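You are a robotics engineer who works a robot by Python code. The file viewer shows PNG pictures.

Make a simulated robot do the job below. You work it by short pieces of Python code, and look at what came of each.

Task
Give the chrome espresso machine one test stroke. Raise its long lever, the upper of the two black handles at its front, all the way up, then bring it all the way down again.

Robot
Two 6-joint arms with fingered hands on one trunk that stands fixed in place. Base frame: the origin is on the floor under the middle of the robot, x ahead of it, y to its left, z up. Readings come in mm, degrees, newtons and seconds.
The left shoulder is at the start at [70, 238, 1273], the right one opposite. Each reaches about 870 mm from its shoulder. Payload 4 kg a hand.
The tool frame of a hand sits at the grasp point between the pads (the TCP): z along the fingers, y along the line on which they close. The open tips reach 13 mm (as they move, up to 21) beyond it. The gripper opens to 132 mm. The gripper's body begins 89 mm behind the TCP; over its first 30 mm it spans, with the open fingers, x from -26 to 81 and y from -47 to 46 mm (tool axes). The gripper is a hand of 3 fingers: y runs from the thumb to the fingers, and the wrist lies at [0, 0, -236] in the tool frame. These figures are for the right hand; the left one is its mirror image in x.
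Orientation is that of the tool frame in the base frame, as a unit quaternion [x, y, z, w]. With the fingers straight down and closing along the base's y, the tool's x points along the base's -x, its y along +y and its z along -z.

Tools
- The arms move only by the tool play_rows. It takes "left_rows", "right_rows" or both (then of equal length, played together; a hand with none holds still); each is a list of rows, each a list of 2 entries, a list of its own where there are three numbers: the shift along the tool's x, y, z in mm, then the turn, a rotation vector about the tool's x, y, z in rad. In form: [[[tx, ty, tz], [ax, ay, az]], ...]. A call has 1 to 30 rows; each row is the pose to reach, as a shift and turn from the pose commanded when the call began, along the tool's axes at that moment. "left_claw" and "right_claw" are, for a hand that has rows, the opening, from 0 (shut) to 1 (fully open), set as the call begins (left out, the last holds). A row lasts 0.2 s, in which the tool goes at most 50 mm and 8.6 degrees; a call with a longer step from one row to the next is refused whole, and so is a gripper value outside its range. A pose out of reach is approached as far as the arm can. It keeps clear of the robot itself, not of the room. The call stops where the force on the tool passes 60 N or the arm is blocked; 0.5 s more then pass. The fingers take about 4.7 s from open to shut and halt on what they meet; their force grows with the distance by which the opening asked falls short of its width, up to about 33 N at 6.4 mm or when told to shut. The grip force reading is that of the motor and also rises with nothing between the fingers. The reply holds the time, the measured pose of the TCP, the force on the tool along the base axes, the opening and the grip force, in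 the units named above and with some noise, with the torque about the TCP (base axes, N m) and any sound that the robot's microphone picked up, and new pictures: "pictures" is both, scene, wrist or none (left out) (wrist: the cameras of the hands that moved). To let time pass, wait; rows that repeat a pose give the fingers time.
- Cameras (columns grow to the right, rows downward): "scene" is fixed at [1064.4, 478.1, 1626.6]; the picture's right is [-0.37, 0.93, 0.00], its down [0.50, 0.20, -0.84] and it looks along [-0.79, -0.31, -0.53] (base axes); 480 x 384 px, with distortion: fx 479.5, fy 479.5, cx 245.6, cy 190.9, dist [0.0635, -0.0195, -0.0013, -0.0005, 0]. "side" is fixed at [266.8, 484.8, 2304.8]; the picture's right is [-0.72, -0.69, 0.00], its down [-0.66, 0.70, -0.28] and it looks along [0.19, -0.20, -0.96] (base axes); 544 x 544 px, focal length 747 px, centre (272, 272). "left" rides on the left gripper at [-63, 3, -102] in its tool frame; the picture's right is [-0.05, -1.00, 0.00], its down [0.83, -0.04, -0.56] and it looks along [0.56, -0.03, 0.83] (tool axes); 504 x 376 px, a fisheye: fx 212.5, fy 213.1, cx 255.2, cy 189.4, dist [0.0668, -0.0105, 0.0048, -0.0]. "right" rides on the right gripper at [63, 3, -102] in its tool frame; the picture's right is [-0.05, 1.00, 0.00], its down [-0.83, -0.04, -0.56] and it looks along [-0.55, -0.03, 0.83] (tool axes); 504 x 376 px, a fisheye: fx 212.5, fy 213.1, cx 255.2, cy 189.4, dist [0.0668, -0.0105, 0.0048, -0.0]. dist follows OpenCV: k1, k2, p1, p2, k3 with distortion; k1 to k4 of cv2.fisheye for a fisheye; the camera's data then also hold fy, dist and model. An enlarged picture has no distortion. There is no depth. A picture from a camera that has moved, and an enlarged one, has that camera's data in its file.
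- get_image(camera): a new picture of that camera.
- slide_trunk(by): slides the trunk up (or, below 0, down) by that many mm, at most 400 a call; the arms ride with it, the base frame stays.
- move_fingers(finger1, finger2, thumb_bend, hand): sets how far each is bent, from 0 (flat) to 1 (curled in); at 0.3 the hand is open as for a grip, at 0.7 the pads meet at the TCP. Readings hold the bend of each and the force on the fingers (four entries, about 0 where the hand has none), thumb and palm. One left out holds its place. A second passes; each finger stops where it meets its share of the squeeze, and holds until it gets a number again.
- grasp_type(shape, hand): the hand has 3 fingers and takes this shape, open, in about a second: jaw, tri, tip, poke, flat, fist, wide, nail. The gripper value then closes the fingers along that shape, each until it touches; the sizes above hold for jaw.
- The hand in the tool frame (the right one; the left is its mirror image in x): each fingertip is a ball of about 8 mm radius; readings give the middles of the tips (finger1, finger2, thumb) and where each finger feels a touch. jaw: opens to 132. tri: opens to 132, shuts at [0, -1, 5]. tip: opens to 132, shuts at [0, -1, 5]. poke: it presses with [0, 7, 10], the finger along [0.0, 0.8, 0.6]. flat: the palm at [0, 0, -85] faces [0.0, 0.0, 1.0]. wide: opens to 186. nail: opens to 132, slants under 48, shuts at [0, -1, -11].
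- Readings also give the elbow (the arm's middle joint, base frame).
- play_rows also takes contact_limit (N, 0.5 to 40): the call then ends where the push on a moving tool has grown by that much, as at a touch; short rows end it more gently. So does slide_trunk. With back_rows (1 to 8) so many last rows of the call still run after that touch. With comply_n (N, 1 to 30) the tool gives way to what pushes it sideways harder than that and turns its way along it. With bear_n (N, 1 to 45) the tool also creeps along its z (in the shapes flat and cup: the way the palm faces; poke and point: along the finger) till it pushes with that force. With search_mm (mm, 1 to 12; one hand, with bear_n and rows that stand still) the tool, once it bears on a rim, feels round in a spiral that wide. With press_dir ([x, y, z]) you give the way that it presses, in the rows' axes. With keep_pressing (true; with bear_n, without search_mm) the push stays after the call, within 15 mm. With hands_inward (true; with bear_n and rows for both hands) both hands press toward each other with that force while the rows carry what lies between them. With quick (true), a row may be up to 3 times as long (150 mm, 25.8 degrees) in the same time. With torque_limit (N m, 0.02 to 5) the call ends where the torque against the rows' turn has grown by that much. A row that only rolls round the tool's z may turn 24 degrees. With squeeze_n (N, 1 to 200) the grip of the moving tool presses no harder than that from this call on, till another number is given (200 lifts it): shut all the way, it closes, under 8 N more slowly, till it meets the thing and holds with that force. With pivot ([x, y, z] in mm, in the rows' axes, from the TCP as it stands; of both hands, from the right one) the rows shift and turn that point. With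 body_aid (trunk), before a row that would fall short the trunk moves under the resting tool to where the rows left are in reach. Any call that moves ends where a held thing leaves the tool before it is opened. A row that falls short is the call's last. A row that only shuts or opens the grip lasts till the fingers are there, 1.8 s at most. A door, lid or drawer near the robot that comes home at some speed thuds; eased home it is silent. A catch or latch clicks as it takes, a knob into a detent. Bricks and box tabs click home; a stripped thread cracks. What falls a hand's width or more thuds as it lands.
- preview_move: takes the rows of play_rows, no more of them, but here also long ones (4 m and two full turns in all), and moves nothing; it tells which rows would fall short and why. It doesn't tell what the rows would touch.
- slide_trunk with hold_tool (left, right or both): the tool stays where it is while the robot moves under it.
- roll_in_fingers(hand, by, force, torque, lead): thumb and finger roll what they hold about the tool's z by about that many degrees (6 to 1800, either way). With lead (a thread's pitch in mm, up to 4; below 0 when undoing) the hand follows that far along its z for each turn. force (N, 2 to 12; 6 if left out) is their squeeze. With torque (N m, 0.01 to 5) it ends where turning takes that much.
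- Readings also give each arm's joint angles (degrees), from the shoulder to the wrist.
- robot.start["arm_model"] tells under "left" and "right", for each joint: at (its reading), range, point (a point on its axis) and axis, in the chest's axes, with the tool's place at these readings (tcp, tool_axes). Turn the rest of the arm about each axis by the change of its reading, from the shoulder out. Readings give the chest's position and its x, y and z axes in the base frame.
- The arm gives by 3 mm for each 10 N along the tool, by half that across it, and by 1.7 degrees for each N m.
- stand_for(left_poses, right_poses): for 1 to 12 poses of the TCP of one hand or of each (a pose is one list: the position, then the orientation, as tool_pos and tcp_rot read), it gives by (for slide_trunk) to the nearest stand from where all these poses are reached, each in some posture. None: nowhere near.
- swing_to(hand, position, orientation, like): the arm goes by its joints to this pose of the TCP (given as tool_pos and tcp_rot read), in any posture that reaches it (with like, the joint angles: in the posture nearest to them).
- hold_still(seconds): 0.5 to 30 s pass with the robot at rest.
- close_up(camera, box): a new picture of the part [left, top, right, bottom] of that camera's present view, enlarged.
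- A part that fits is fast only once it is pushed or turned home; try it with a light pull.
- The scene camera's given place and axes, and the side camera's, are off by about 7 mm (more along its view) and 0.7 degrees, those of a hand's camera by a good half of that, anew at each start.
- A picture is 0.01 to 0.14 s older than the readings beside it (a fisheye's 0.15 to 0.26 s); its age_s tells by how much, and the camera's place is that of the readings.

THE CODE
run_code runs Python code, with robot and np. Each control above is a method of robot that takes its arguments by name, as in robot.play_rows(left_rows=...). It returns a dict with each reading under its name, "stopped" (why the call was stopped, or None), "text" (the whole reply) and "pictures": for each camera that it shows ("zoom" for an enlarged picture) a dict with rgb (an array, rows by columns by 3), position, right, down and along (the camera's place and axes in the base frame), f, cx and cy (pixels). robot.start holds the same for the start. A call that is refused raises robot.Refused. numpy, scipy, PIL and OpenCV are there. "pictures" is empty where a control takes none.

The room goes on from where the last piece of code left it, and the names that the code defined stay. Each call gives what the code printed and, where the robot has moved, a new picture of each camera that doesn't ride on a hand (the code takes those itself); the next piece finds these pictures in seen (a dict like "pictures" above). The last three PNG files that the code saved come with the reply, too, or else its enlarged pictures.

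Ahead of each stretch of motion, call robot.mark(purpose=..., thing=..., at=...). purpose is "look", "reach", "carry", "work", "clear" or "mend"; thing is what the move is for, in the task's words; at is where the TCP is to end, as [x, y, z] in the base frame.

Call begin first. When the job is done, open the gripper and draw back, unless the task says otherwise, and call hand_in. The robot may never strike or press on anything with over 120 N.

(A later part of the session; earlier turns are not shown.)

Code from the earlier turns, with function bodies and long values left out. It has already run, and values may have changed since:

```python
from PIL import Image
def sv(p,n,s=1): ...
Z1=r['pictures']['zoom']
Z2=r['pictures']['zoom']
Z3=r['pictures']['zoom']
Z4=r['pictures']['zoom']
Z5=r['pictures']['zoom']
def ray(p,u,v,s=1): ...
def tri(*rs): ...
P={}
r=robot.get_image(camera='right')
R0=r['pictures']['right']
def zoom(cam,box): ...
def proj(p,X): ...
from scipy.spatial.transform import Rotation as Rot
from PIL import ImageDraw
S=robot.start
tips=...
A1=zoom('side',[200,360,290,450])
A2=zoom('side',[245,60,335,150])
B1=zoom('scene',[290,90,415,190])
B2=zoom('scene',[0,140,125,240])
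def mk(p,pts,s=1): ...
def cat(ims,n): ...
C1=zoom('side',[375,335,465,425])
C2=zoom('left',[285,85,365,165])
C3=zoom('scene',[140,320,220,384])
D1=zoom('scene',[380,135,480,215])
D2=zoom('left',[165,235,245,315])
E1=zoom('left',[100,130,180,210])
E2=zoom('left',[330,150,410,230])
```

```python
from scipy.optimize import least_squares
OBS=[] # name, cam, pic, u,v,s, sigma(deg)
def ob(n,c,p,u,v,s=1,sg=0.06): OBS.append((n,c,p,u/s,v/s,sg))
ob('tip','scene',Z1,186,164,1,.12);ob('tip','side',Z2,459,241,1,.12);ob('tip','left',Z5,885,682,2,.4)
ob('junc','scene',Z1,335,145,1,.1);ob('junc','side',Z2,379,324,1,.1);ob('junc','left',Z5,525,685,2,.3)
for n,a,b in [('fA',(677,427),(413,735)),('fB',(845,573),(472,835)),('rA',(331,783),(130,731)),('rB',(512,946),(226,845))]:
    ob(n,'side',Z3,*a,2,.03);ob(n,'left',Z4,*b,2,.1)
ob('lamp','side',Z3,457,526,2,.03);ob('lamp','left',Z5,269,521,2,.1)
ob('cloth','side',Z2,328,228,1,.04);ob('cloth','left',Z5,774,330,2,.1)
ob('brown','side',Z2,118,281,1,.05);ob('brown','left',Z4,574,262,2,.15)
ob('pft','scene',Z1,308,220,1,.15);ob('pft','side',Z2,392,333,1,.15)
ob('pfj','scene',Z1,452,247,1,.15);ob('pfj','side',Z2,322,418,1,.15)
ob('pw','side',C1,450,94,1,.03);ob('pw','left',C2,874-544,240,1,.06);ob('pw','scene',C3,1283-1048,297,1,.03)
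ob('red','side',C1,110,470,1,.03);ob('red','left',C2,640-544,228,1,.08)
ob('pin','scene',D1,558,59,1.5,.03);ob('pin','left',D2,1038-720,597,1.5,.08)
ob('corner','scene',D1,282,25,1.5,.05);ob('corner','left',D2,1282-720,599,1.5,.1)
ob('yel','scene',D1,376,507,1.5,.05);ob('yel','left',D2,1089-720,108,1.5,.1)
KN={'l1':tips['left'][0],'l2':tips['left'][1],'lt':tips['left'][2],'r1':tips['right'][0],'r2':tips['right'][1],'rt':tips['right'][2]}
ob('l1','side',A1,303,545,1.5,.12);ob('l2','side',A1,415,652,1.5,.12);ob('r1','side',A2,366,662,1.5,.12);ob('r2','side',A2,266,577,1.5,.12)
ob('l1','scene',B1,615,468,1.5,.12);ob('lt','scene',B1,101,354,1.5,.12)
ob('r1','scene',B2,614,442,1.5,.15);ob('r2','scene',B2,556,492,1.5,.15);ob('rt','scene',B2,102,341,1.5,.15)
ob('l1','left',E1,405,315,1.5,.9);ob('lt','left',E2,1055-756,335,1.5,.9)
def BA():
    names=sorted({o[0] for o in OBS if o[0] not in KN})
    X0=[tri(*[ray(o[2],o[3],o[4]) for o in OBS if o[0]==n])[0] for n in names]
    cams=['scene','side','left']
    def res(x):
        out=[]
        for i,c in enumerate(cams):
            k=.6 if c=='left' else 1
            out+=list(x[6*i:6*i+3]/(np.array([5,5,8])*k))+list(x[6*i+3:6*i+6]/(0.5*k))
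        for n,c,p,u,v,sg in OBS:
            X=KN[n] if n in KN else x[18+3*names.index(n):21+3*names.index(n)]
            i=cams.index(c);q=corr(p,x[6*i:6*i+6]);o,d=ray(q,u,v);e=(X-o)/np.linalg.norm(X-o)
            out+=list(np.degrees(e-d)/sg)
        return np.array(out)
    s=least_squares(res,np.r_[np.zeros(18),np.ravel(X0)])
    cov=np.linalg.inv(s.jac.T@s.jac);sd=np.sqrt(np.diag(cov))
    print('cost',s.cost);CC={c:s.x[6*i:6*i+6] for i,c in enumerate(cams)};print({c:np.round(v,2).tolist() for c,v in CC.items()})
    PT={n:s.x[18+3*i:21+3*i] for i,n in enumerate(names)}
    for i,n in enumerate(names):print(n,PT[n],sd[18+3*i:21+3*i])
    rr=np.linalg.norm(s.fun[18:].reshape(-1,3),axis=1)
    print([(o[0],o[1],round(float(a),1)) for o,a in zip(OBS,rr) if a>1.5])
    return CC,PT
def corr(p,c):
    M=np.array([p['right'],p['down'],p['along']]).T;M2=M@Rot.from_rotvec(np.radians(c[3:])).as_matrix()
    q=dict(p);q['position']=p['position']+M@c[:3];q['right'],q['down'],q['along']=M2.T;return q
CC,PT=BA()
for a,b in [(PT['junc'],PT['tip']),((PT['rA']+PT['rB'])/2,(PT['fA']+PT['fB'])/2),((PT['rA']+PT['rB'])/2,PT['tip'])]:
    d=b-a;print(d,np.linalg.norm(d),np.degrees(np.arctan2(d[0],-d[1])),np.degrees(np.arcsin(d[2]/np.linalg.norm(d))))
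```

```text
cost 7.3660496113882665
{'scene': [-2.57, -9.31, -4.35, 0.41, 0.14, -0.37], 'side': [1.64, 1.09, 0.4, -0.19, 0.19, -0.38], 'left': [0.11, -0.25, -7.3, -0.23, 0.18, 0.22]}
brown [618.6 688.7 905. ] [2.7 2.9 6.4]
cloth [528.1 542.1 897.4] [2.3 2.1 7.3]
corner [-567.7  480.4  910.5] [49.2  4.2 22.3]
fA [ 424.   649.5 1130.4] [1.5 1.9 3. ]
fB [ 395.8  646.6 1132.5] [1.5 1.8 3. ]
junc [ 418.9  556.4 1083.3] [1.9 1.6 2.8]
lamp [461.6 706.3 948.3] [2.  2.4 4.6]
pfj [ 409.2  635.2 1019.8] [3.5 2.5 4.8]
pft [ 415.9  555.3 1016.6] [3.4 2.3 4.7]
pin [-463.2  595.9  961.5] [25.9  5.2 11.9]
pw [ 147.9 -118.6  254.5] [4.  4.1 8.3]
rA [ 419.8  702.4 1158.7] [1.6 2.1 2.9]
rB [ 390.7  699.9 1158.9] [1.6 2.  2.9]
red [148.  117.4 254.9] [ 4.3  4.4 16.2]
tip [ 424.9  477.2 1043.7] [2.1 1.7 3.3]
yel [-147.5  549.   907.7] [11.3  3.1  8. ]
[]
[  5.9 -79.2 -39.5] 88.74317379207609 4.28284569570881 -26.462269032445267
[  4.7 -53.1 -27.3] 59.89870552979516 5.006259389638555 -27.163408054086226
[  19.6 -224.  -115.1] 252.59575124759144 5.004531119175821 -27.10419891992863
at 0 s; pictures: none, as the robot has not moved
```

```python
AM=S['arm_model']['left'];CH=np.array(S['chest position']);CA=np.array(S['chest axes']).T
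def fk(q,dz=0):
    R=np.eye(3);t=np.zeros(3);pts=[]
    for i in range(7):
        p=np.array(AM['point'][i]);a=np.array(AM['axis'][i]);pts.append(CA@(R@p+t)+CH+[0,0,dz])
        if np.linalg.norm(a)<.5: continue
        Ri=Rot.from_rotvec(a/np.linalg.norm(a)*np.radians(q[i]-AM['at'][i])).as_matrix()
        t=t+R@(p-Ri@p);R=R@Ri
    return CA@(R@np.array(AM['tcp'])+t)+CH+[0,0,dz],CA@R@np.array(AM['tool_axes']).T,pts
idx=[0,1,3,4,5,6]
def ik(p,R,q0,dz=0):
    def f(x):
        q=np.zeros(7);q[idx]=x;a,B,_=fk(q,dz)
        return np.r_[a-p,200*Rot.from_matrix(B@R.T).as_rotvec()]
    s=least_squares(f,np.array(q0)[idx]);q=np.zeros(7);q[idx]=s.x;return q,np.linalg.norm(s.fun)
H=np.array([405.3,700.2,1150.5]);az=np.radians(5.3)
def frame(el):
    e=np.radians(el);a=np.array([np.cos(az),np.sin(az),0]);h=np.array([np.sin(az),-np.cos(az),0]);u=np.array([0,0,1.])
    return a,h*np.cos(e)+u*np.sin(e),-h*np.sin(e)+u*np.cos(e)
def gpose(el,sg=1,r=212,deep=0):
    a,d,n=frame(el);return H+r*d+deep*a,np.array([-sg*d,sg*n,a]).T
p0=np.array(S['left_tool_pos']);R0_=Rot.from_quat(S['left_tcp_rot']).as_matrix()
for sg in [1,-1]:
    q=np.array(AM['at']);p1,R1=gpose(-25.5,sg,deep=-60)
    rv=Rot.from_matrix(R1@R0_.T).as_rotvec();print('sg',sg,np.degrees(np.linalg.norm(rv)))
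    for s in np.linspace(0,1,11)[1:]:
        q,e=ik(p0+(p1-p0)*s,Rot.from_rotvec(rv*s).as_matrix()@R0_,q);pts=fk(q)[2];print(round(s,1),q,round(e,1),pts[3],pts[5])
    for el in range(-25,86,10):
        q,e=ik(*gpose(el,sg),q);pts=fk(q)[2];print(el,q,round(e,1),pts[3],pts[5])
```

```text
sg 1 132.348908325488
0.1 [ 18.7 132.3   0.  124.7 -54.8  82.8 -72.2] 0.0 [  29.1  475.2 1489.2] [ 324.3  360.3 1478.8]
0.2 [ 23.5 122.4   0.  133.8 -71.1  86.3 -69.9] 0.0 [  28.7  508.7 1444.8] [ 298.6  342.5 1447.1]
0.3 [ 33.3  90.    0.  142.6 -94.8 115.1 -70.7] 4.6 [  95.   558.7 1291.6] [ 275.1  326.3 1409.8]
0.4 [  25.6   90.     0.   149.8 -108.3  114.1  -74.4] 22.8 [  96.9  558.7 1288.1] [ 263.2  301.  1368. ]
0.5 [  12.9   90.     0.   156.6 -127.2  113.4  -76.7] 40.9 [  99.   558.7 1282. ] [ 248.   281.  1315.9]
0.6 [  -7.8   90.1    0.   161.  -154.8  112.7  -78.5] 57.4 [  99.6  558.7 1271.8] [ 229.2  270.  1253.2]
0.7 [ -34.4   90.2    0.   159.7 -189.2  110.   -79.6] 71.3 [  95.2  558.7 1259.2] [ 208.2  273.2 1180.4]
0.8 [ -57.1   90.1    0.   150.3 -220.4  104.6  -75.8] 80.2 [  86.8  558.7 1250.5] [ 185.2  299.3 1097.2]
0.9 [ -70.3   90.1    0.   134.6 -243.4   99.1  -65.8] 80.5 [  80.3  558.7 1247.2] [ 162.7  358.6 1015.6]
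1.0 [ -75.9   90.     0.   117.1 -260.1   95.3  -54.2] 70.4 [  77.4  558.7 1246.2] [148.9 441.5 960.6]
-25 [ -64.5   90.     0.   114.8 -254.9   82.5  -53.7] 60.1 [  83.   558.7 1248.3] [211.6 453.4 978.4]
-15 [ -60.9   90.     0.   121.5 -250.6   85.   -51.5] 75.2 [  84.7  558.7 1249.2] [ 222.9  419.3 1000.3]
-5 [ -55.9   90.     0.   128.4 -244.8   87.4  -50. ] 90.5 [  86.9  558.7 1250.6] [ 235.6  386.2 1030.1]
5 [ -48.9   90.1    0.   135.4 -236.6   89.9  -49.4] 105.8 [  89.9  558.7 1252.9] [ 249.4  355.1 1069.7]
15 [ -38.5   90.1    0.   142.  -224.5   92.4  -49.8] 120.7 [  93.7  558.7 1257. ] [ 263.9  328.4 1121.2]
25 [ -23.2   90.1    0.   147.  -206.8   94.6  -51. ] 134.9 [  97.6  558.7 1264. ] [ 278.3  310.2 1186. ]
35 [  -2.4   90.1    0.   148.  -182.8   95.7  -53.4] 147.9 [  99.8  558.7 1274.4] [ 292.2  307.  1265.7]
45 [  22.9   90.     0.   140.4 -151.4   93.7  -62.2] 158.4 [  97.4  558.7 1287.1] [ 303.9  334.6 1374.1]
55 [  48.1   90.     0.   107.6 -107.6   87.8  -99.4] 161.3 [  89.9  558.7 1297.4] [ 296.9  491.6 1527.9]
65 [  52.3   90.     0.    71.   -78.4   85.4 -136.2] 150.2 [  88.2  558.7 1298.9] [ 264.5  689.8 1527.3]
75 [  51.7   90.     0.    55.2  -67.6   85.1 -145. ] 133.6 [  88.5  558.7 1298.7] [ 238.2  763.5 1488.7]
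85 [  50.9   90.     0.    45.1  -61.6   84.5 -146. ] 115.6 [  88.8  558.7 1298.4] [ 216.5  802.5 1455.5]
sg -1 109.05896916242165
0.1 [ 31.9 104.4   0.  121.7 -61.8 100.3 -52.1] 0.0 [  53.2  548.6 1358.7] [ 312.9  412.8 1479.3]
0.2 [ 38.   90.    0.  122.3 -71.5 109.5 -42. ] 31.0 [  93.5  558.7 1293.6] [ 316.3  415.4 1467.7]
0.3 [ 35.4  90.    0.  123.  -75.6 105.7 -36.9] 65.0 [  94.3  558.7 1292.5] [ 323.4  412.1 1455.3]
0.4 [ 32.4  90.    0.  125.  -81.  101.6 -29.7] 97.8 [  95.2  558.7 1291.2] [ 327.8  402.1 1438.8]
0.5 [ 28.5  90.    0.  131.1 -90.2  97.5 -17. ] 128.5 [  96.2  558.7 1289.4] [ 322.5  373.9 1412.3]
0.6 [  16.    90.     0.   150.9 -118.3   96.2   15.1] 152.6 [  98.6  558.7 1283.5] [ 271.2  297.5 1333.1]
0.7 [ -41.8   90.2    0.   160.7 -199.3   98.3   53.8] 156.5 [  93.   558.7 1256.2] [ 190.9  270.8 1167. ]
0.8 [ -72.1   90.1    0.   134.5 -250.2   92.9   95.7] 136.5 [  79.5  558.7 1246.9] [ 154.8  358.9 1012.6]
0.9 [ -75.2   90.     0.   121.9 -259.4   93.7  115.7] 104.5 [  77.8  558.7 1246.3] [150.1 417.3 972. ]
1.0 [ -75.9   90.     0.   117.1 -260.1   95.3  125.8] 70.5 [  77.4  558.7 1246.2] [148.9 441.4 960.6]
-25 [ -64.5   90.     0.   114.8 -254.9   82.5  126.3] 60.2 [  83.   558.7 1248.3] [211.7 453.4 978.4]
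-15 [ -60.9   90.     0.   121.5 -250.6   85.   128.5] 75.2 [  84.7  558.7 1249.2] [ 222.9  419.3 1000.4]
-5 [ -55.9   90.1    0.   128.4 -244.8   87.4  130. ] 90.5 [  86.9  558.7 1250.6] [ 235.6  386.2 1030.1]
5 [ -48.9   90.1    0.   135.4 -236.6   89.9  130.6] 105.8 [  89.9  558.7 1252.9] [ 249.4  355.1 1069.7]
15 [ -38.5   90.1    0.   142.  -224.5   92.4  130.2] 120.8 [  93.6  558.7 1257. ] [ 263.9  328.4 1121.2]
25 [ -23.2   90.1    0.   147.  -206.8   94.7  129. ] 135.0 [  97.6  558.7 1264. ] [ 278.3  310.2 1186.1]
35 [  -2.4   90.1    0.   148.  -182.8   95.7  126.5] 148.0 [  99.8  558.7 1274.5] [ 292.2  307.  1265.8]
45 [  23.    90.     0.   140.4 -151.3   93.7  117.7] 158.5 [  97.4  558.7 1287. ] [ 303.9  334.7 1374.3]
55 [  48.1   90.     0.   107.4 -107.4   87.7   80.3] 161.4 [  89.9  558.7 1297.5] [ 296.8  492.7 1528.3]
65 [ 52.3  90.    0.   70.8 -78.3  85.4  43.6] 150.2 [  88.2  558.7 1298.9] [ 264.5  690.5 1527. ]
75 [ 51.7  90.    0.   55.1 -67.5  85.1  34.9] 133.6 [  88.5  558.7 1298.7] [ 238.2  763.8 1488.4]
85 [ 50.8  90.    0.   45.1 -61.5  84.5  33.9] 115.5 [  88.8  558.7 1298.4] [ 216.5  802.7 1455.3]
at 0 s; pictures: none, as the robot has not moved
```

```python
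PTS=np.array(AM['point']);AX=np.array(AM['axis']);AT=np.array(AM['at']);RG=np.array(AM['range'])
for i in idx: AX[i]/=np.linalg.norm(AX[i])
TA=np.array(AM['tool_axes']).T;W0=PTS[5];SH=PTS[1];wt=TA.T@(W0-np.array(AM['tcp']))
def rot(a,t):
    K=np.array([[0,-a[2],a[1]],[a[2],0,-a[0]],[-a[1],a[0],0]]);return np.eye(3)+np.sin(t)*K+(1-np.cos(t))*K@K
def cr(a,b): return np.array([a[1]*b[2]-a[2]*b[1],a[2]*b[0]-a[0]*b[2],a[0]*b[1]-a[1]*b[0]])
def sp1(w,u,v):
    u=u-w*(w@u);v=v-w*(w@v);return np.arctan2(w@cr(u,v),u@v)
def sp2(w1,w2,u,v):
    c=w1@w2;al=(c*(w2@u)-w1@v)/(c*c-1);be=(c*(w1@v)-w2@u)/(c*c-1);x=cr(w1,w2)
    g=(u@u-al*al-be*be-2*al*be*c)/(x@x)
    if g<0:return []
    return [(sp1(w1,z,v),sp1(w2,u,z)) for z in [al*w1+be*w2+s*np.sqrt(g)*x for s in (1,-1)]]
def aik(p,R,dz=0):
    R=CA.T@R;p=CA.T@(p-CH-np.array([0,0,dz]));W=p+R@wt;D=np.linalg.norm(W-SH)
    w=AX[3];u=W0-PTS[3];v=SH-PTS[3];d2=D*D-(w@(u-v))**2;up=u-w*(w@u);vp=v-w*(w@v)
    c=(up@up+vp@vp-d2)/(2*np.linalg.norm(up)*np.linalg.norm(vp))
    if abs(c)>1:return []
    t0=sp1(w,u,v);out=[]
    for t3 in (t0+np.arccos(c),t0-np.arccos(c)):
        e=(AT[3]+np.degrees(t3)+180)%360-180
        if not 10<e<160: continue
        R3=rot(w,t3);W1=PTS[3]+R3@u
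        for a,b in sp2(AX[0],AX[1],W1-SH,W-SH):
            M=(rot(AX[0],a)@rot(AX[1],b)@R3).T@R@TA.T
            for c4,c5 in sp2(AX[4],AX[5],AX[6],M@AX[6]):
                N=(rot(AX[4],c4)@rot(AX[5],c5)).T@M;c6=sp1(AX[6],AX[5],N@AX[5])
                out.append((AT+np.degrees([a,b,0,t3,c4,c5,c6])+180)%360-180)
    return out
print(aik(p0,R0_))
def marg(q):
    return min(np.minimum(q-RG[:,0],RG[:,1]-q)[idx].min(),abs(q[1]-90)-8,abs(q[5])-8,q[3]-20)
def gp(el,rho,phi,r=218,back=0):
    a,d,n=frame(el);rho=np.radians(rho);phi=np.radians(phi)
    y=n*np.cos(rho)+a*np.sin(rho);m=a*np.cos(rho)-n*np.sin(rho) # rho=0: closes along n ; rho=90: along a, phi>0 from above
    z=-d*np.cos(phi)+m*np.sin(phi)
    return H+r*d-back*z,np.array([cr(y,z),y,z]).T
def track(poses,dz):
    best=[];sols=[]
    for P_ in poses:
        s=aik(*P_,dz)
        if not s:return []
        sols.append(s)
    for q in sols[0]:
        tr=[q]
        for s in sols[1:]:
            dq=[(x-tr[-1]+180)%360-180 for x in s];k=np.argmin([np.abs(x).sum() for x in dq]);tr.append(tr[-1]+dq[k])
        best.append((min(marg(x) for x in tr),np.array(tr)))
    return best
import time;t=time.time();RES=[]
for dz in [-200,-100,0,100,200]:
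  for rho in range(-180,180,30):
    for phi in range(-75,76,15):
        for m,tr in track([gp(e,rho,phi) for e in [-26,-10,5,20,35,50,62]],dz):
            if m>-8:RES.append((m,dz,rho,phi,tr))
print(time.time()-t)
RES.sort(key=lambda x:-x[0])
for m,dz,rho,phi,tr in RES[:50]:print(round(m,1),dz,rho,phi,tr[0].round(),tr[-1].round())
print()
for m,dz,rho,phi,tr in [r for r in RES if r[4][0][1]>90][:20]:print(round(m,1),dz,rho,phi,tr[0].round(),tr[-1].round())
```

```text
[array([ 15.1, 135.6,   0. , 116.4, 137.5, -85.8, 108.1]), array([ 15.1, 135.6,   0. , 116.4, -42.5,  85.8, -71.9]), array([  64. ,   44.4,    0. ,  116.4,  111.3, -160.7,  161.1]), array([ 64. ,  44.4,   0. , 116.4, -68.7, 160.7, -18.9])]
1.4149959087371826
20.6 -200 -90 60 [ 3. 43.  0. 86. 47. 90. -3.] [ 78.  23.   0.  95. 108.  94. -82.]
20.5 -200 90 -60 [   3.   43.    0.   86. -133.  -90.   -3.] [ 78.  23.   0.  95. -72. -94. -82.]
20.1 -200 -90 75 [ 4. 49.  0. 78. 38. 95.  3.] [ 66.  28.   0. 103. 109.  84. -78.]
20.1 -200 90 -75 [   4.   49.    0.   78. -142.  -95.    3.] [ 66.  28.   0. 103. -71. -84. -78.]
13.3 -100 -90 60 [  7.  32.   0.  68.  37. 102.   8.] [ 59.  29.   0. 107. 113. 102. -75.]
13.3 -100 90 -60 [   7.   32.    0.   68. -143. -102.    8.] [  59.   29.    0.  107.  -66. -102.  -75.]
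9.8 -200 -90 45 [  3.  36.   0.  95.  55.  86. -10.] [ 90.  20.   0.  83. 107. 105. -83.]
9.8 -200 90 -45 [   3.   36.    0.   95. -125.  -86.  -10.] [  90.   20.    0.   83.  -73. -105.  -83.]
7.1 -100 -90 75 [ 10.  37.   0.  58.  27. 108.  11.] [ 47.  35.   0. 112. 112.  92. -67.]
7.1 -100 90 -75 [  10.   37.    0.   58. -153. -108.   11.] [ 47.  35.   0. 112. -67. -93. -67.]
5.7 -200 -120 45 [ 21.  27.   0.  78.  47. 101.  18.] [ 99.  18.   0.  56.  89. 109. -48.]
5.7 -200 60 -45 [  21.   27.    0.   78. -133. -101.   18.] [  99.   18.    0.   56.  -91. -109.  -48.]
5.3 -200 -60 60 [-30.  73.   0. 110. -99. -92. 143.] [  78.   35.    0.  110.  -36. -107.   76.]
5.3 -200 -60 60 [-30.  73.   0. 110.  81.  92. -37.] [  78.   35.    0.  110.  144.  107. -104.]
5.3 -200 120 -60 [-30.  73.   0. 110. -99. -92. -37.] [  78.   35.    0.  110.  -35. -107. -104.]
5.3 -200 120 -60 [-30.  73.   0. 110.  81.  92. 143.] [ 78.  35.   0. 110. 145. 107.  76.]
5.3 -200 -120 60 [ 27.  31.   0.  64.  38. 110.  23.] [ 89.  19.   0.  64.  82. 100. -49.]
5.2 -200 60 -60 [  27.   31.    0.   64. -142. -110.   23.] [  89.   19.    0.   64.  -98. -100.  -49.]
5.0 -100 -120 -60 [ -18.  133.    0.  139. -127.   88.   80.] [ -5. 130.   0.  39. -20. 106.   0.]
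4.3 -100 60 60 [-18. 133.   0. 139.  53. -88.  80.] [  -5.  130.    0.   39.  160. -106.    0.]
3.0 -100 -90 45 [ 5. 27.  0. 78. 46. 96.  2.] [ 70.  27.   0. 100. 115. 112. -79.]
2.9 -100 90 -45 [   5.   27.    0.   78. -134.  -96.    2.] [  70.   27.    0.  100.  -65. -112.  -79.]
1.9 -200 -90 45 [   3.   36.    0.   95. -125.  -86.  170.] [  90.   20.    0.   83.  -73. -105.   97.]
1.9 -200 90 -45 [  3.  36.   0.  95.  55.  86. 170.] [ 90.  20.   0.  83. 107. 105.  97.]
1.2 -200 -60 45 [-16.  52.   0. 114.  78.  81. -44.] [  90.   28.    0.   96.  133.  114. -109.]
1.2 -200 -60 45 [ -16.   52.    0.  114. -102.  -81.  136.] [  90.   28.    0.   96.  -47. -114.   71.]
1.2 -200 120 -45 [-17.  52.   0. 114.  78.  81. 136.] [ 90.  28.   0.  96. 133. 114.  71.]
1.2 -200 120 -45 [ -17.   52.    0.  114. -102.  -81.  -44.] [  90.   28.    0.   96.  -47. -114. -109.]
1.1 -100 -120 45 [ 22.  22.   0.  60.  46. 114.  30.] [ 79.  23.   0.  77.  95. 114. -50.]
1.0 -100 60 -45 [  22.   22.    0.   60. -134. -114.   30.] [  79.   23.    0.   77.  -85. -114.  -50.]
0.3 -100 -60 60 [-19.  45.   0.  94.  54.  81. -22.] [ 53.  55.   0. 124. 163. 115. -78.]
0.3 -100 -60 60 [ -19.   45.    0.   94. -126.  -81.  158.] [  53.   55.    0.  124.  -17. -115.  102.]
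0.3 -100 120 -60 [-19.  45.   0.  94.  54.  81. 158.] [ 53.  55.   0. 124. 164. 115. 102.]
0.3 -100 120 -60 [ -19.   45.    0.   94. -126.  -81.  -22.] [  53.   55.    0.  124.  -16. -115.  -78.]
-0.2 -200 -90 30 [  5.  29.   0. 102.  63.  83. -18.] [101.  20.   0.  69. 109. 115. -80.]
-0.2 -200 -90 30 [   5.   29.    0.  102. -117.  -83.  162.] [ 101.   20.    0.   69.  -71. -115.  100.]
-0.2 -200 90 -30 [  5.  29.   0. 102.  63.  83. 162.] [101.  20.   0.  69. 109. 115. 100.]
-0.2 -200 90 -30 [   5.   29.    0.  102. -117.  -83.  -18.] [ 101.   20.    0.   69.  -71. -115.  -80.]
-2.2 -200 -120 30 [17. 23.  0. 91. 57. 93. 11.] [109.  19.   0.  46.  99. 117. -44.]
-2.2 -200 60 -30 [  17.   23.    0.   91. -123.  -93.   11.] [ 109.   19.    0.   46.  -81. -117.  -45.]
-3.2 -200 30 45 [ -11.  110.    0.  147.   12. -114.   76.] [  6. 142.   0.  49. 144. -91.  30.]
-3.2 -200 -150 -45 [ -11.  109.    0.  147.   12. -114. -104.] [   6.  141.    0.   49.  144.  -91. -150.]
-3.7 -100 30 45 [ -41.  132.    0.  142.   20. -115.  114.] [ 25. 125.   0.  78. 122. -84.  45.]
-3.7 -100 30 45 [ -41.  132.    0.  142. -160.  115.  -66.] [  25.  125.    0.   78.  -58.   84. -135.]
-3.7 -100 -150 -45 [ -41.  132.    0.  142.   20. -115.  -66.] [  25.  125.    0.   78.  122.  -84. -135.]
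-3.7 -100 -150 -45 [ -41.  132.    0.  142. -160.  115.  114.] [ 25. 125.   0.  78. -58.  84.  45.]
-3.7 -200 30 45 [ -11.  110.    0.  147. -168.  114. -104.] [   6.  142.    0.   49.  -36.   91. -150.]
-3.7 -200 -150 -45 [ -11.  109.    0.  147. -168.  114.   76.] [  6. 141.   0.  49. -36.  91.  30.]
-3.9 0 -90 45 [ 13.  20.   0.  50.  42. 111.  17.] [ 51.  34.   0. 110. 124. 119. -66.]
-3.9 0 90 -45 [  13.   20.    0.   50. -138. -111.   17.] [  51.   34.    0.  110.  -56. -119.  -66.]

5.0 -100 -120 -60 [ -18.  133.    0.  139. -127.   88.   80.] [ -5. 130.   0.  39. -20. 106.   0.]
4.3 -100 60 60 [-18. 133.   0. 139.  53. -88.  80.] [  -5.  130.    0.   39.  160. -106.    0.]
-3.2 -200 30 45 [ -11.  110.    0.  147.   12. -114.   76.] [  6. 142.   0.  49. 144. -91.  30.]
-3.2 -200 -150 -45 [ -11.  109.    0.  147.   12. -114. -104.] [   6.  141.    0.   49.  144.  -91. -150.]
-3.7 -100 30 45 [ -41.  132.    0.  142.   20. -115.  114.] [ 25. 125.   0.  78. 122. -84.  45.]
-3.7 -100 30 45 [ -41.  132.    0.  142. -160.  115.  -66.] [  25.  125.    0.   78.  -58.   84. -135.]
-3.7 -100 -150 -45 [ -41.  132.    0.  142.   20. -115.  -66.] [  25.  125.    0.   78.  122.  -84. -135.]
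-3.7 -100 -150 -45 [ -41.  132.    0.  142. -160.  115.  114.] [ 25. 125.   0.  78. -58.  84.  45.]
-3.7 -200 30 45 [ -11.  110.    0.  147. -168.  114. -104.] [   6.  142.    0.   49.  -36.   91. -150.]
-3.7 -200 -150 -45 [ -11.  109.    0.  147. -168.  114.   76.] [  6. 141.   0.  49. -36.  91.  30.]
-7.7 -100 60 60 [ -18.  133.    0.  139. -127.   88. -100.] [  -5.  130.    0.   39.  -20.  106. -180.]
-7.8 -100 -120 -60 [ -18.  133.    0.  139.   53.  -88. -100.] [  -5.  130.    0.   39.  160. -106. -180.]
at 0 s; pictures: none, as the robot has not moved
```

```python
t=time.time();RES=[]
for dz in [-500,-450,-400,-350,-300,-250,-200,-150,-100,-50,0]:
  for rho in range(-180,180,15):
    for phi in range(-90,91,10):
        for m,tr in track([gp(e,rho,phi) for e in [-26,-10,5,20,35,50,60]],dz):
            if m>-2:RES.append((m,dz,rho,phi,tr))
print(time.time()-t)
RES.sort(key=lambda x:-x[0])
for br in [0,1]:
  print('branch',br)
  for rho in range(-180,180,15):
    L=[r for r in RES if (r[4][0][1]>90)==br and r[2]==rho and r[4][0][5]>0][:3]
    for m,dz,rho,phi,tr in L:
        a,d,n=frame(-26);z=gp(-26,rho,phi)[1][:,2]
        print(round(m,1),dz,rho,phi,tr[0].round(),tr[-1].round(),'z(a,d,n)',np.round([z@a,z@d,z@n],2).tolist())
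```

```text
9.435872793197632
branch 0
1.6 -200 -135 50 [ 32.  25.   0.  67.  45. 112.  33.] [103.  18.   0.  40.  80. 113. -29.] z(a,d,n) [-0.54, -0.64, 0.54]
-1.9 -200 -135 40 [ 27.  23.   0.  77.  51. 104.  29.] [109.  18.   0.  37.  88. 117. -27.] z(a,d,n) [-0.45, -0.77, 0.45]
17.2 -300 -120 60 [30. 36.  0. 76. 41. 97. 17.] [109.  15.   0.  39.  75.  98. -43.] z(a,d,n) [-0.43, -0.5, 0.75]
13.4 -350 -120 80 [ 42.  42.   0.  63.  26. 102.  24.] [105.  17.   0.  41.  62.  84. -41.] z(a,d,n) [-0.49, -0.17, 0.85]
12.9 -300 -120 70 [ 34.  38.   0.  68.  34. 102.  21.] [100.  17.   0.  49.  71.  91. -45.] z(a,d,n) [-0.47, -0.34, 0.81]
29.3 -350 -105 70 [22. 50.  0. 84. 43. 86.  7.] [101.  15.   0.  59.  82.  80. -62.] z(a,d,n) [-0.24, -0.34, 0.91]
27.4 -400 -105 80 [30. 55.  0. 79. 36. 84. 13.] [104.  16.   0.  54.  76.  71. -59.] z(a,d,n) [-0.25, -0.17, 0.95]
26.4 -350 -105 60 [21. 47.  0. 91. 50. 82.  0.] [111.  13.   0.  48.  83.  89. -60.] z(a,d,n) [-0.22, -0.5, 0.84]
26.8 -300 -90 60 [  3.  55.   0.  98.  60.  83. -13.] [ 95.  17.   0.  78. 101.  87. -83.] z(a,d,n) [0.0, -0.5, 0.87]
25.9 -250 -90 70 [ 2. 53.  0. 88. 47. 89. -3.] [ 77.  22.   0.  95. 106.  83. -82.] z(a,d,n) [0.0, -0.34, 0.94]
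24.9 -250 -90 60 [ 2. 49.  0. 93. 53. 86. -8.] [ 85.  19.   0.  88. 104.  90. -84.] z(a,d,n) [0.0, -0.5, 0.87]
16.4 -300 -75 50 [ -9.  66.   0. 113.  82.  85. -36.] [102.  17.   0.  78. 113.  97. -98.] z(a,d,n) [0.2, -0.64, 0.74]
15.7 -250 -75 60 [-14.  64.   0. 105.  70.  87. -25.] [ 84.  23.   0.  98. 120.  94. -99.] z(a,d,n) [0.22, -0.5, 0.84]
15.5 -100 -75 80 [-6. 46.  0. 72. 32. 95.  0.] [ 33.  56.   0. 125. 137.  97. -62.] z(a,d,n) [0.25, -0.17, 0.95]
8.0 -300 -60 40 [-12.  70.   0. 125. 100.  90. -57.] [ 112.   18.    0.   69.  121.  107. -110.] z(a,d,n) [0.32, -0.77, 0.56]
5.3 -200 -60 60 [-30.  73.   0. 110.  81.  92. -37.] [  76.   35.    0.  112.  144.  107. -104.] z(a,d,n) [0.43, -0.5, 0.75]
4.4 -150 -60 60 [-23.  55.   0. 103.  65.  82. -30.] [ 64.  44.   0. 119. 152. 111. -94.] z(a,d,n) [0.43, -0.5, 0.75]
1.5 -300 -45 30 [ -2.  56.   0. 131. 107.  84. -84.] [ 124.   19.    0.   52.  125.  114. -117.] z(a,d,n) [0.35, -0.87, 0.35]
-1.3 -300 -45 20 [ 10.  36.   0. 128.  99.  76. -94.] [ 140.   17.    0.   19.  122.  112. -104.] z(a,d,n) [0.24, -0.94, 0.24]
-1.6 -250 -45 40 [-23.  77.   0. 129. 108.  98. -66.] [ 105.   25.    0.   83.  135.  117. -123.] z(a,d,n) [0.45, -0.77, 0.45]
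1.2 -250 75 -30 [ 14.  28.   0. 101.  62.  84. 171.] [114.  16.   0.  47. 100. 112. 120.] z(a,d,n) [-0.13, -0.87, 0.48]
0.4 -300 75 -40 [ 17.  35.   0. 100.  60.  81. 172.] [118.  14.   0.  39.  93. 104. 123.] z(a,d,n) [-0.17, -0.77, 0.62]
-1.7 -250 75 -20 [ 15.  24.   0. 107.  69.  82. 164.] [125.  17.   0.  30. 106. 117. 129.] z(a,d,n) [-0.09, -0.94, 0.33]
15.1 -350 90 -50 [  8.  54.   0. 107.  71.  77. 157.] [115.  13.   0.  52.  97.  93. 103.] z(a,d,n) [-0.0, -0.64, 0.77]
12.6 -300 90 -40 [  8.  43.   0. 108.  69.  78. 155.] [112.  15.   0.  55. 101. 102. 102.] z(a,d,n) [-0.0, -0.77, 0.64]
11.6 -400 90 -60 [  8.  67.   0. 104.  73.  78. 160.] [117.  12.   0.  49.  94.  83. 104.] z(a,d,n) [-0.0, -0.5, 0.87]
16.4 -300 105 -50 [ -9.  66.   0. 113.  82.  86. 144.] [102.  17.   0.  78. 113.  97.  82.] z(a,d,n) [0.2, -0.64, 0.74]
15.7 -250 105 -60 [-14.  64.   0. 105.  70.  87. 155.] [ 84.  23.   0.  98. 120.  94.  81.] z(a,d,n) [0.22, -0.5, 0.84]
15.0 -350 105 -40 [  3.  60.   0. 119.  91.  79. 132.] [124.  14.   0.  46. 108. 100.  91.] z(a,d,n) [0.17, -0.77, 0.62]
7.9 -300 120 -40 [-12.  71.   0. 125. 100.  91. 123.] [112.  18.   0.  69. 121. 107.  70.] z(a,d,n) [0.32, -0.77, 0.56]
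5.3 -200 120 -60 [-30.  73.   0. 110.  81.  92. 143.] [ 76.  35.   0. 112. 144. 107.  76.] z(a,d,n) [0.43, -0.5, 0.75]
4.3 -150 120 -60 [-23.  55.   0. 103.  65.  82. 150.] [ 64.  44.   0. 119. 152. 111.  86.] z(a,d,n) [0.43, -0.5, 0.75]
1.4 -300 135 -30 [ -2.  57.   0. 131. 107.  84.  96.] [124.  19.   0.  52. 125. 114.  63.] z(a,d,n) [0.35, -0.87, 0.35]
-1.3 -300 135 -20 [ 10.  36.   0. 128.  99.  76.  86.] [140.  17.   0.  19. 122. 112.  76.] z(a,d,n) [0.24, -0.94, 0.24]
-1.6 -250 135 -40 [-23.  77.   0. 129. 108.  99. 114.] [105.  25.   0.  83. 135. 117.  57.] z(a,d,n) [0.45, -0.77, 0.45]
branch 1
-1.1 -150 -150 -40 [ -34.  137.    0.  143. -151.  115.  114.] [ 14. 137.   0.  68. -49.  85.  39.] z(a,d,n) [0.56, -0.77, -0.32]
-1.3 -100 -150 -40 [ -47.  145.    0.  139. -147.  115.  128.] [ 22. 128.   0.  80. -59.  84.  47.] z(a,d,n) [0.56, -0.77, -0.32]
0.3 -100 -135 -50 [ -31.  135.    0.  142. -145.  102.  101.] [ 17. 127.   0.  67. -45.  89.  24.] z(a,d,n) [0.54, -0.64, -0.54]
-0.0 -200 -135 -50 [  -6.  130.    0.  144. -137.  100.   80.] [ -8. 142.   0.  28. -23. 105.  10.] z(a,d,n) [0.54, -0.64, -0.54]
-0.1 -150 -135 -50 [ -18.  130.    0.  144. -143.  102.   89.] [  7. 135.   0.  53. -34.  94.  18.] z(a,d,n) [0.54, -0.64, -0.54]
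6.3 -50 -120 -60 [ -30.  136.    0.  138. -132.   86.   90.] [ 10. 121.   0.  59. -35.  97.   7.] z(a,d,n) [0.43, -0.5, -0.75]
5.0 -100 -120 -60 [ -18.  133.    0.  139. -127.   88.   80.] [ -1. 129.   0.  45. -24. 103.   2.] z(a,d,n) [0.43, -0.5, -0.75]
6.0 0 -105 -70 [ -33.  140.    0.  128. -115.   71.   77.] [-11. 120.   0.  43. -18. 109. -12.] z(a,d,n) [0.24, -0.34, -0.91]
-1.1 -150 30 40 [ -34.  137.    0.  143. -151.  115.  -66.] [  14.  137.    0.   68.  -49.   85. -141.] z(a,d,n) [0.56, -0.77, -0.32]
-1.3 -100 30 40 [ -47.  145.    0.  139. -147.  115.  -52.] [  22.  128.    0.   80.  -59.   84. -133.] z(a,d,n) [0.56, -0.77, -0.32]
0.3 -100 45 50 [ -31.  135.    0.  142. -145.  102.  -79.] [  17.  127.    0.   67.  -45.   89. -156.] z(a,d,n) [0.54, -0.64, -0.54]
-0.0 -200 45 50 [  -6.  130.    0.  144. -137.  100. -100.] [  -8.  142.    0.   28.  -23.  105. -170.] z(a,d,n) [0.54, -0.64, -0.54]
-0.1 -150 45 50 [ -18.  130.    0.  144. -143.  102.  -91.] [   7.  135.    0.   53.  -34.   94. -162.] z(a,d,n) [0.54, -0.64, -0.54]
-0.5 -50 60 60 [ -30.  136.    0.  138. -132.   86.  -90.] [  10.  121.    0.   59.  -35.   97. -172.] z(a,d,n) [0.43, -0.5, -0.75]
at 0 s; pictures: none, as the robot has not moved
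```

```python
RES=[]
for dz in [-75,-50,-25,0,25,50]:
  for rho in range(-135,-89,5):
    for phi in range(-85,-44,5):
        for m,tr in track([gp(e,rho,phi,r=212) for e in [-27,-18,-10,-2,5,20,35,50,58]],dz):
            if m>0 and tr[0][1]>90 and tr[0][5]>0:RES.append((m,dz,rho,phi,tr))
RES.sort(key=lambda x:-x[0])
for m,dz,rho,phi,tr in RES[:25]:print(round(m,1),dz,rho,phi,tr.min(0).round(),tr.max(0).round())
def near(P_,q,dz=0):
    s=aik(*P_,dz)
    if not s:return None
    dq=[(x-q+180)%360-180 for x in s];return q+dq[int(np.argmin([np.abs(x).sum() for x in dq]))]
for rho,phi in [(-115,-65),(-120,-60)]:
    q=np.array([-33,140,0,128,-115,71,77.])
    for e in range(-30,86,8):
        q2=near(gp(e,rho,phi,r=212),q)
        if q2 is None: print(e,None);continue
        q=q2;pts=fk(q)[2];print(e,q,pts[3],pts[5])
```

```text
9.4 -50 -110 -65 [ -26.  116.    0.   47. -119.   78.   -6.] [ 19. 138.   0. 132. -23. 105.  77.]
8.5 -75 -115 -60 [ -25.  122.    0.   50. -124.   80.   -0.] [ 20. 139.   0. 135. -28. 102.  82.]
8.1 -25 -110 -65 [ -31.  107.    0.   53. -122.   77.   -4.] [ 23. 139.   0. 132. -29. 102.  82.]
8.0 -50 -110 -70 [ -20.  109.    0.   44. -120.   81.   -7.] [ 23. 128.   0. 133. -19. 107.  69.]
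8.0 -75 -115 -65 [ -18.  115.    0.   48. -126.   84.   -1.] [ 24. 129.   0. 136. -24. 103.  73.]
7.1 -50 -115 -60 [ -30.  114.    0.   57. -126.   80.    2.] [ 23. 140.   0. 136. -33.  99.  87.]
5.7 -75 -120 -55 [ -30.  121.    0.   59. -129.   81.    8.] [ 23. 141.   0. 138. -36.  96.  92.]
5.6 -50 -115 -65 [ -24.  104.    0.   55. -128.   84.    1.] [ 28. 130.   0. 136. -30. 100.  78.]
5.5 -75 -120 -60 [ -24.  113.    0.   57. -133.   87.    6.] [ 26. 131.   0. 138. -33.  97.  82.]
5.3 -25 -105 -70 [ -28.  112.    0.   42. -114.   74.  -12.] [ 17. 137.   0. 129. -17. 110.  72.]
5.3 -75 -110 -65 [ -21.  123.    0.   39. -117.   78.   -8.] [ 17. 137.   0. 133. -18. 110.  72.]
4.5 -75 -115 -70 [ -11.  102.    0.   46. -128.   90.   -2.] [ 27. 123.   0. 136. -20. 104.  62.]
4.0 0 -105 -70 [ -33.  102.    0.   48. -117.   72.  -11.] [ 22. 138.   0. 128. -22. 106.  76.]
3.7 -50 -120 -55 [ -36.  113.    0.   65. -130.   82.   11.] [ 26. 143.   0. 138. -42.  95.  97.]
3.3 -75 -125 -55 [ -30.  114.    0.   65. -138.   87.   15.] [ 28. 135.   0. 141. -42.  94.  93.]
3.3 -25 -115 -60 [ -36.  101.    0.   62. -128.   80.    5.] [ 28. 142.   0. 135. -39.  97.  92.]
3.2 -75 -110 -70 [ -15.  118.    0.   36. -117.   81.   -9.] [ 20. 128.   0. 133. -13. 112.  65.]
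3.1 -50 -105 -65 [ -27.  123.    0.   38. -111.   74.  -13.] [ 13. 143.   0. 129. -18. 112.  74.]
2.9 -25 -105 -75 [ -22.  105.    0.   38. -114.   75.  -13.] [ 21. 129.   0. 129. -12. 112.  64.]
2.8 25 -100 -75 [ -35.  101.    0.   41. -110.   67.  -18.] [ 18. 138.   0. 124. -14. 111.  70.]
2.8 -25 -105 -65 [ -32.  117.    0.   46. -113.   73.  -11.] [ 15. 144.   0. 129. -22. 107.  78.]
2.7 0 -100 -70 [ -34.  114.    0.   40. -108.   69.  -17.] [ 11. 144.   0. 125. -16. 112.  72.]
2.6 -75 -110 -60 [ -26.  127.    0.   42. -116.   75.   -7.] [ 15. 144.   0. 132. -23. 108.  79.]
2.3 -75 -130 -50 [ -36.  116.    0.   72. -140.   86.   23.] [ 29. 140.   0. 142. -49.  99. 104.]
2.1 -50 -130 -50 [ -43.  101.    0.   77. -140.   89.   26.] [ 34. 143.   0. 142. -56.  99. 110.]
-30 [ -41.   138.     0.   132.  -133.5   81.8   92.4] [ 248.8  452.4 1435.7] [ 349.   326.2 1162.7]
-22 [ -27.7  128.9    0.   134.7 -129.5   80.3   81.5] [ 190.   487.7 1439.4] [ 348.5  331.5 1213.7]
-14 [ -13.   115.7    0.   135.3 -124.2   83.8   67.2] [ 130.4  526.9 1404.2] [ 347.4  343.7 1263.4]
-6 None
2 None
10 None
18 None
26 None
34 None
42 None
50 [ 28.1 103.    0.   78.5 -59.1  98.   16.2] [  62.3  550.4 1353.1] [ 320.   640.4 1514.2]
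58 [ 15.8 110.2   0.   64.6 -42.9  97.5   6.6] [  68.5  539.  1389.8] [ 315.2  691.3 1517.9]
66 [ -0.3 115.5   0.   46.8 -25.2 103.1  -3.4] [ 100.6  527.5 1413. ] [ 310.5  742.3 1514.4]
74 None
82 None
-30 [ -46.8  142.     0.   132.5 -137.5   87.1  102.6] [ 274.6  435.3 1426.5] [ 337.9  317.8 1139. ]
-22 [ -33.6  133.8    0.   136.3 -135.1   83.9   93. ] [ 217.6  469.6 1443.4] [ 337.7  319.8 1191.2]
-14 [ -18.7  121.1    0.   138.  -130.8   84.7   78.9] [ 151.3  512.7 1422.4] [ 336.9  329.  1242.7]
-6 [  -0.    99.1    0.   137.4 -128.2   96.3   59.2] [  99.8  554.7 1325.8] [ 335.4  345.3 1292.3]
2 None
10 None
18 None
26 None
34 None
42 None
50 None
58 [ 26.2 105.6   0.   72.4 -55.6  96.9  16.6] [  58.7  546.9 1365.7] [ 305.7  666.3 1524.5]
66 [ 11.9 112.2   0.   56.7 -38.4  98.1   6.4] [  74.2  534.9 1400. ] [ 300.9  718.4 1524.2]
74 [-10.3 117.6   0.   33.6 -16.6 107.2  -4.5] [ 125.9  522.2 1416. ] [ 296.   769.9 1516.7]
82 None
at 0 s; pictures: none, as the robot has not moved
```

```python
RHO,PHI,RR,DZ=-111,-65,212,-55
q=np.array([-33,140,0,128,-115,71,77.])
for e in range(-30,80,6):
    q2=near(gp(e,RHO,PHI,r=RR),q,DZ)
    if q2 is None: print(e,None);continue
    q=q2;pts=fk(q,DZ)[2];print(e,q,pts[3],pts[5])
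EL0=-26
pg,Rg=gp(EL0,RHO,PHI,r=RR);a,d,n=frame(EL0)
print(pg,np.round(Rg,2).tolist())
ppre=pg+np.array([-16,-3,70.])
def path(pa,Ra,pb,Rb,N,ease=True,viaw=True):
    rv=Rot.from_matrix(Rb@Ra.T).as_rotvec();out=[]
    w=wt if viaw else np.zeros(3)
    for i in range(1,N+1):
        s=i/N
        if ease:s=s*s*(3-2*s)
        R=Rot.from_rotvec(rv*s).as_matrix()@Ra;out.append(((pa+Ra@w)*(1-s)+(pb+Rb@w)*s-R@w,R))
    return out
print(np.degrees(Rot.from_matrix(Rg@R0_.T).magnitude()))
q=AT.copy()
for P_ in path(p0+[0,0,DZ],R0_,ppre,Rg,22):
    q2=near(P_,q,DZ)
    if q2 is not None:q=q2
    print(P_[0],q2)
```

```text
-30 [ -28.8  137.7    0.   132.7 -123.    81.8   79.7] [ 210.4  453.7 1413.8] [ 363.   324.6 1167.8]
-24 [ -20.   134.     0.   133.4 -118.    79.7   72.8] [ 174.3  468.6 1419.3] [ 362.6  328.4 1206.4]
-18 [ -11.5  129.8    0.   132.9 -112.1   79.    65.3] [ 140.   484.4 1415.4] [ 361.9  336.2 1244.3]
-12 [  -3.4  125.5    0.   131.3 -105.8   79.6   57.7] [ 110.9  499.1 1404.3] [ 360.9  347.9 1281.3]
-6 [  3.8 121.7   0.  128.6 -99.5  81.   50.8] [  88.7  511.  1390.1] [ 359.4  363.4 1316.8]
0 [  9.9 118.7   0.  124.9 -93.1  82.7  44.7] [  73.   519.4 1376.9] [ 357.7  382.6 1350.5]
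6 [ 14.7 116.8   0.  120.3 -86.9  84.2  39.3] [  62.3  524.4 1367.4] [ 355.6  405.1 1382. ]
12 [ 18.  115.9   0.  115.  -80.6  85.4  34.3] [  54.9  526.5 1362.7] [ 353.2  430.8 1411. ]
18 [ 20.  115.9   0.  109.  -74.2  86.3  29.5] [  50.   526.4 1362.3] [ 350.6  459.3 1437.1]
24 [ 20.6 116.6   0.  102.4 -67.6  87.2  24.7] [  47.2  524.7 1365.2] [ 347.7  490.4 1460.1]
30 [ 20.  117.7   0.   95.  -60.8  88.3  19.8] [  47.1  522.  1370.4] [ 344.6  523.8 1479.7]
36 [ 18.1 119.    0.   87.  -53.8  89.9  14.7] [  50.2  518.6 1377.1] [ 341.3  559.  1495.7]
42 [ 14.8 120.4   0.   78.2 -46.5  92.3   9.6] [  57.4  514.7 1384.5] [ 337.9  595.7 1507.9]
48 [ 10.  121.8   0.   68.3 -38.8  95.6   4.2] [  70.   510.5 1391.9] [ 334.4  633.4 1516.1]
54 [  3.1 123.4   0.   56.6 -30.2 100.4  -1.3] [  90.2  505.9 1397.9] [ 330.9  671.8 1520.4]
60 [ -7.4 125.    0.   41.5 -19.7 107.7  -7. ] [ 123.2  500.7 1398.8] [ 327.3  710.4 1520.6]
66 None
72 None
78 None
[ 422.9  510.5 1057.6] [[0.21, -0.94, 0.25], [-0.62, 0.07, 0.78], [-0.75, -0.32, -0.58]]
106.42672062083402
[ 347.2  383.  1210.8] [ 15.1 135.5   0.  116.5 -42.9  85.4 -71.2]
[ 351.1  383.8 1207.7] [ 15.  135.2   0.  117.  -44.   84.3 -69.1]
[ 357.3  385.4 1202.9] [ 14.9 134.7   0.  117.8 -45.8  82.6 -65.9]
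[ 365.3  387.9 1196.8] [ 14.7 134.    0.  118.9 -48.3  80.5 -61.5]
[ 374.6  391.5 1189.9] [ 14.3 133.2   0.  120.1 -51.6  78.2 -55.9]
[ 384.6  396.3 1182.6] [ 13.9 132.3   0.  121.4 -55.7  75.9 -49.4]
[ 394.9  402.5 1175.3] [ 13.3 131.4   0.  122.9 -60.6  73.8 -41.9]
[ 404.8  410.  1168.2] [ 12.6 130.4   0.  124.4 -66.1  72.1 -33.5]
[ 413.8  418.8 1161.7] [ 11.6 129.5   0.  125.9 -72.1  71.  -24.5]
[ 421.4  428.4 1155.9] [ 10.5 128.6   0.  127.4 -78.3  70.5 -15.1]
[ 427.2  438.8 1150.9] [  9.2 127.9   0.  128.8 -84.6  70.8  -5.5]
[ 431.   449.3 1146.6] [  7.7 127.4   0.  130.1 -90.5  71.8   4.1]
[ 432.7  459.7 1143. ] [  6.  127.2   0.  131.3 -95.9  73.3  13.4]
[ 432.4  469.6 1139.9] [   4.1  127.2    0.   132.4 -100.5   75.2   22.2]
[ 430.4  478.6 1137.3] [   2.3  127.5    0.   133.3 -104.4   77.3   30.5]
[ 427.   486.5 1135. ] [   0.4  128.     0.   134.1 -107.3   79.4   38.1]
[ 422.8  493.1 1133. ] [  -1.5  128.7    0.   134.8 -109.5   81.4   45. ]
[ 418.2  498.4 1131.3] [  -3.1  129.4    0.   135.3 -111.    83.2   50.9]
[ 413.8  502.5 1129.8] [  -4.6  130.1    0.   135.7 -112.    84.7   55.8]
[ 410.2  505.3 1128.6] [  -5.7  130.7    0.   135.9 -112.5   85.8   59.5]
[ 407.8  506.9 1127.8] [  -6.4  131.1    0.   136.1 -112.8   86.5   61.9]
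[ 406.9  507.5 1127.6] [  -6.6  131.2    0.   136.1 -112.8   86.7   62.7]
at 0 s; pictures: none, as the robot has not moved
```

```python
def rows_from(pc,Rc,poses): return [[(Rc.T@(p-pc)).tolist(),Rot.from_matrix(Rc.T@R).as_rotvec().tolist()] for p,R in poses]
def meas(r): return np.array(r['left_tool_pos']),Rot.from_quat(r['left_tcp_rot']).as_matrix()
def show(r): print('\n'.join(l for l in r['text'].split('\n') if not l.startswith('right_')))
robot.mark(purpose='reach',thing='long lever of the espresso machine',at=pg.round().tolist())
r=robot.slide_trunk(by=DZ);show(r)
pc,Rc=meas(r)
poses=path(pc,Rc,ppre,Rg,20);rows=rows_from(pc,Rc,poses)
pv=robot.preview_move(left_rows=rows);print(pv['text']);print({k:v for k,v in pv.items() if k!='text'})
pv=robot.preview_move(left_rows=rows_from(pc,Rc,poses[3::4]+[gp(e,RHO,PHI,r=RR) for e in range(-26,72,6)]));print(pv['text'])
```

```text
t: 1.2
left_tool_pos: [345.9, 382.6, 1213.4]
left_tcp_rot: [0.0, 1.0, -0.001, 0.0]
left_ft_force: [-0.7, -1.1, 0.3]
left_torque: [0.02, 0.02, -0.01]
left_grip_width: 131.7
left_finger_force: 0.0
left_shape: jaw
left_bend: [0.3, 0.3, 0.3]
left_finger forces: [0.1, 0.0, 0.1, 0.1, 0.0, 0.1]
left_fingertips: [[-12.6, 74.0, 4.3], [12.5, 73.8, 4.4], [-0.4, -75.2, 4.4]]
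left_joint angles: [15.7, 136.1, 0.0, 116.4, -41.9, 86.1, -72.0]
left_elbow: [35.7, 460.7, 1450.2]
trunk travel left (down, up): [-664.0, 276.0]
chest position: [2.1, 0.7, 1219.2]
chest axes: [[1.0, 0.0, -0.002], [0.0, 1.0, -0.0012], [0.002, 0.0012, 1.0]]
every row is in reach
left fingertips at the last pose, as now bent (base frame): [[335.0, 523.0, 1109.0], [340.0, 508.0, 1091.0], [478.0, 504.0, 1149.0]]
{'stopped': None, 'every row is in reach': '', 'left fingertips at the last pose, as now bent (base frame)': [[335.0, 523.0, 1109.0], [340.0, 508.0, 1091.0], [478.0, 504.0, 1149.0]], 'pictures': {}}
left hand would fall short: row 22 (row 22: joint 5 at its end (1 is at the shoulder); short by 24.0 mm and 6.0 degrees; the last pose is in reach with the trunk moved by 100.0 mm; with body_aid the robot looks for a place from which the rows are in reach)
left fingertips at the last pose, as now bent (base frame): [[344.0, 601.0, 1328.0], [349.0, 585.0, 1345.0], [480.0, 656.0, 1356.0]]
at 1 s; pictures: scene, side
```

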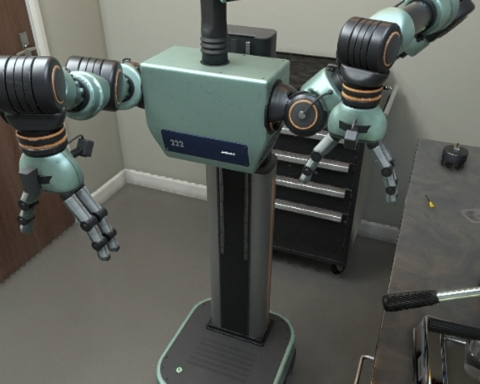

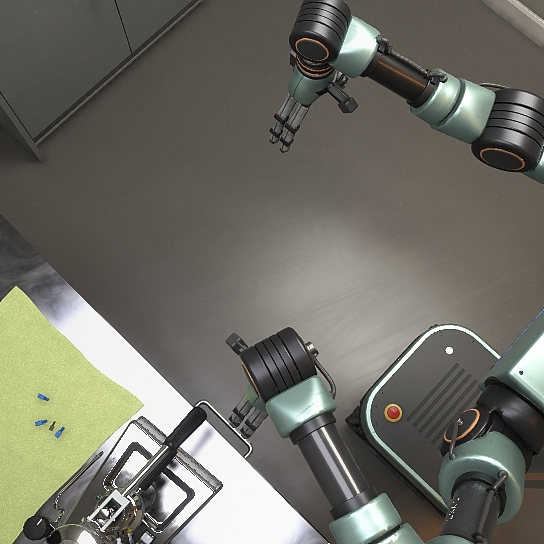

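```python
pc=np.array([345.9,382.7,1212.7]);Rc=R0_.copy()
def play(poses,**k):
    global pc,Rc
    r=robot.play_rows(left_rows=rows_from(pc,Rc,poses),**k)
    if r['stopped']: pc,Rc=meas(r)
    else: pc,Rc=poses[-1]
    show(r);pm,Rm=meas(r);print('err',pm-poses[-1][0],np.degrees(Rot.from_matrix(Rm@poses[-1][1].T).as_rotvec()))
    return r
r=play(path(pc,Rc,ppre,Rg,20),left_claw=0.55,pictures='wrist')
L1=r['pictures']['left'];sv(L1,'l1.png',2)
F1=zoom('left',[160,0,350,190]);F2=zoom('left',[170,100,340,270])
def mk2(p,c,pts,s=2):
    q=corr(p,CC[c]);im=mk(p,[],s);d=ImageDraw.Draw(im)
    for X in pts:
        u,v=proj(q,X)*s;d.line([u-6,v,u+6,v],fill='red');d.line([u,v-6,u,v+6],fill='red')
    return im
pl=[PT[k] for k in ['tip','junc','fA','fB','rA','rB','pft','lamp','cloth']]
mk2(F1,'left',pl).save('f1.png');mk2(F2,'left',pl).save('f2.png')
```

```text
t: 6.4
left_tool_pos: [406.5, 508.1, 1127.4]
left_tcp_rot: [0.655, -0.599, -0.19, -0.42]
left_ft_force: [0.0, 0.9, 0.4]
left_torque: [0.0, -0.02, 0.01]
left_grip_width: 72.7
left_finger_force: 0.1
left_shape: jaw
left_bend: [0.48, 0.48, 0.48]
left_finger forces: [0.0, 0.1, 0.0, 0.1, 0.0, 0.0]
left_fingertips: [[-12.2, 44.0, 5.1], [12.0, 44.4, 5.4], [0.6, -45.8, 3.7]]
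left_joint angles: [-5.6, 130.9, 0.0, 136.8, -112.7, 87.4, 62.4]
left_elbow: [119.8, 477.8, 1424.9]
left joints allow a turn about the tool's z of: [230.0, -110.0]
trunk travel left (down, up): [-664.0, 276.0]
chest position: [4.0, 1.4, 1218.8]
chest axes: [[1.0, 0.0, -0.0027], [0.0, 1.0, -0.0014], [0.0027, 0.0014, 1.0]]
err [-0.4  0.6 -0.2] [-0. -0.  0.]
at 6 s; pictures: scene, side, l1.png, f1.png, f2.png
```

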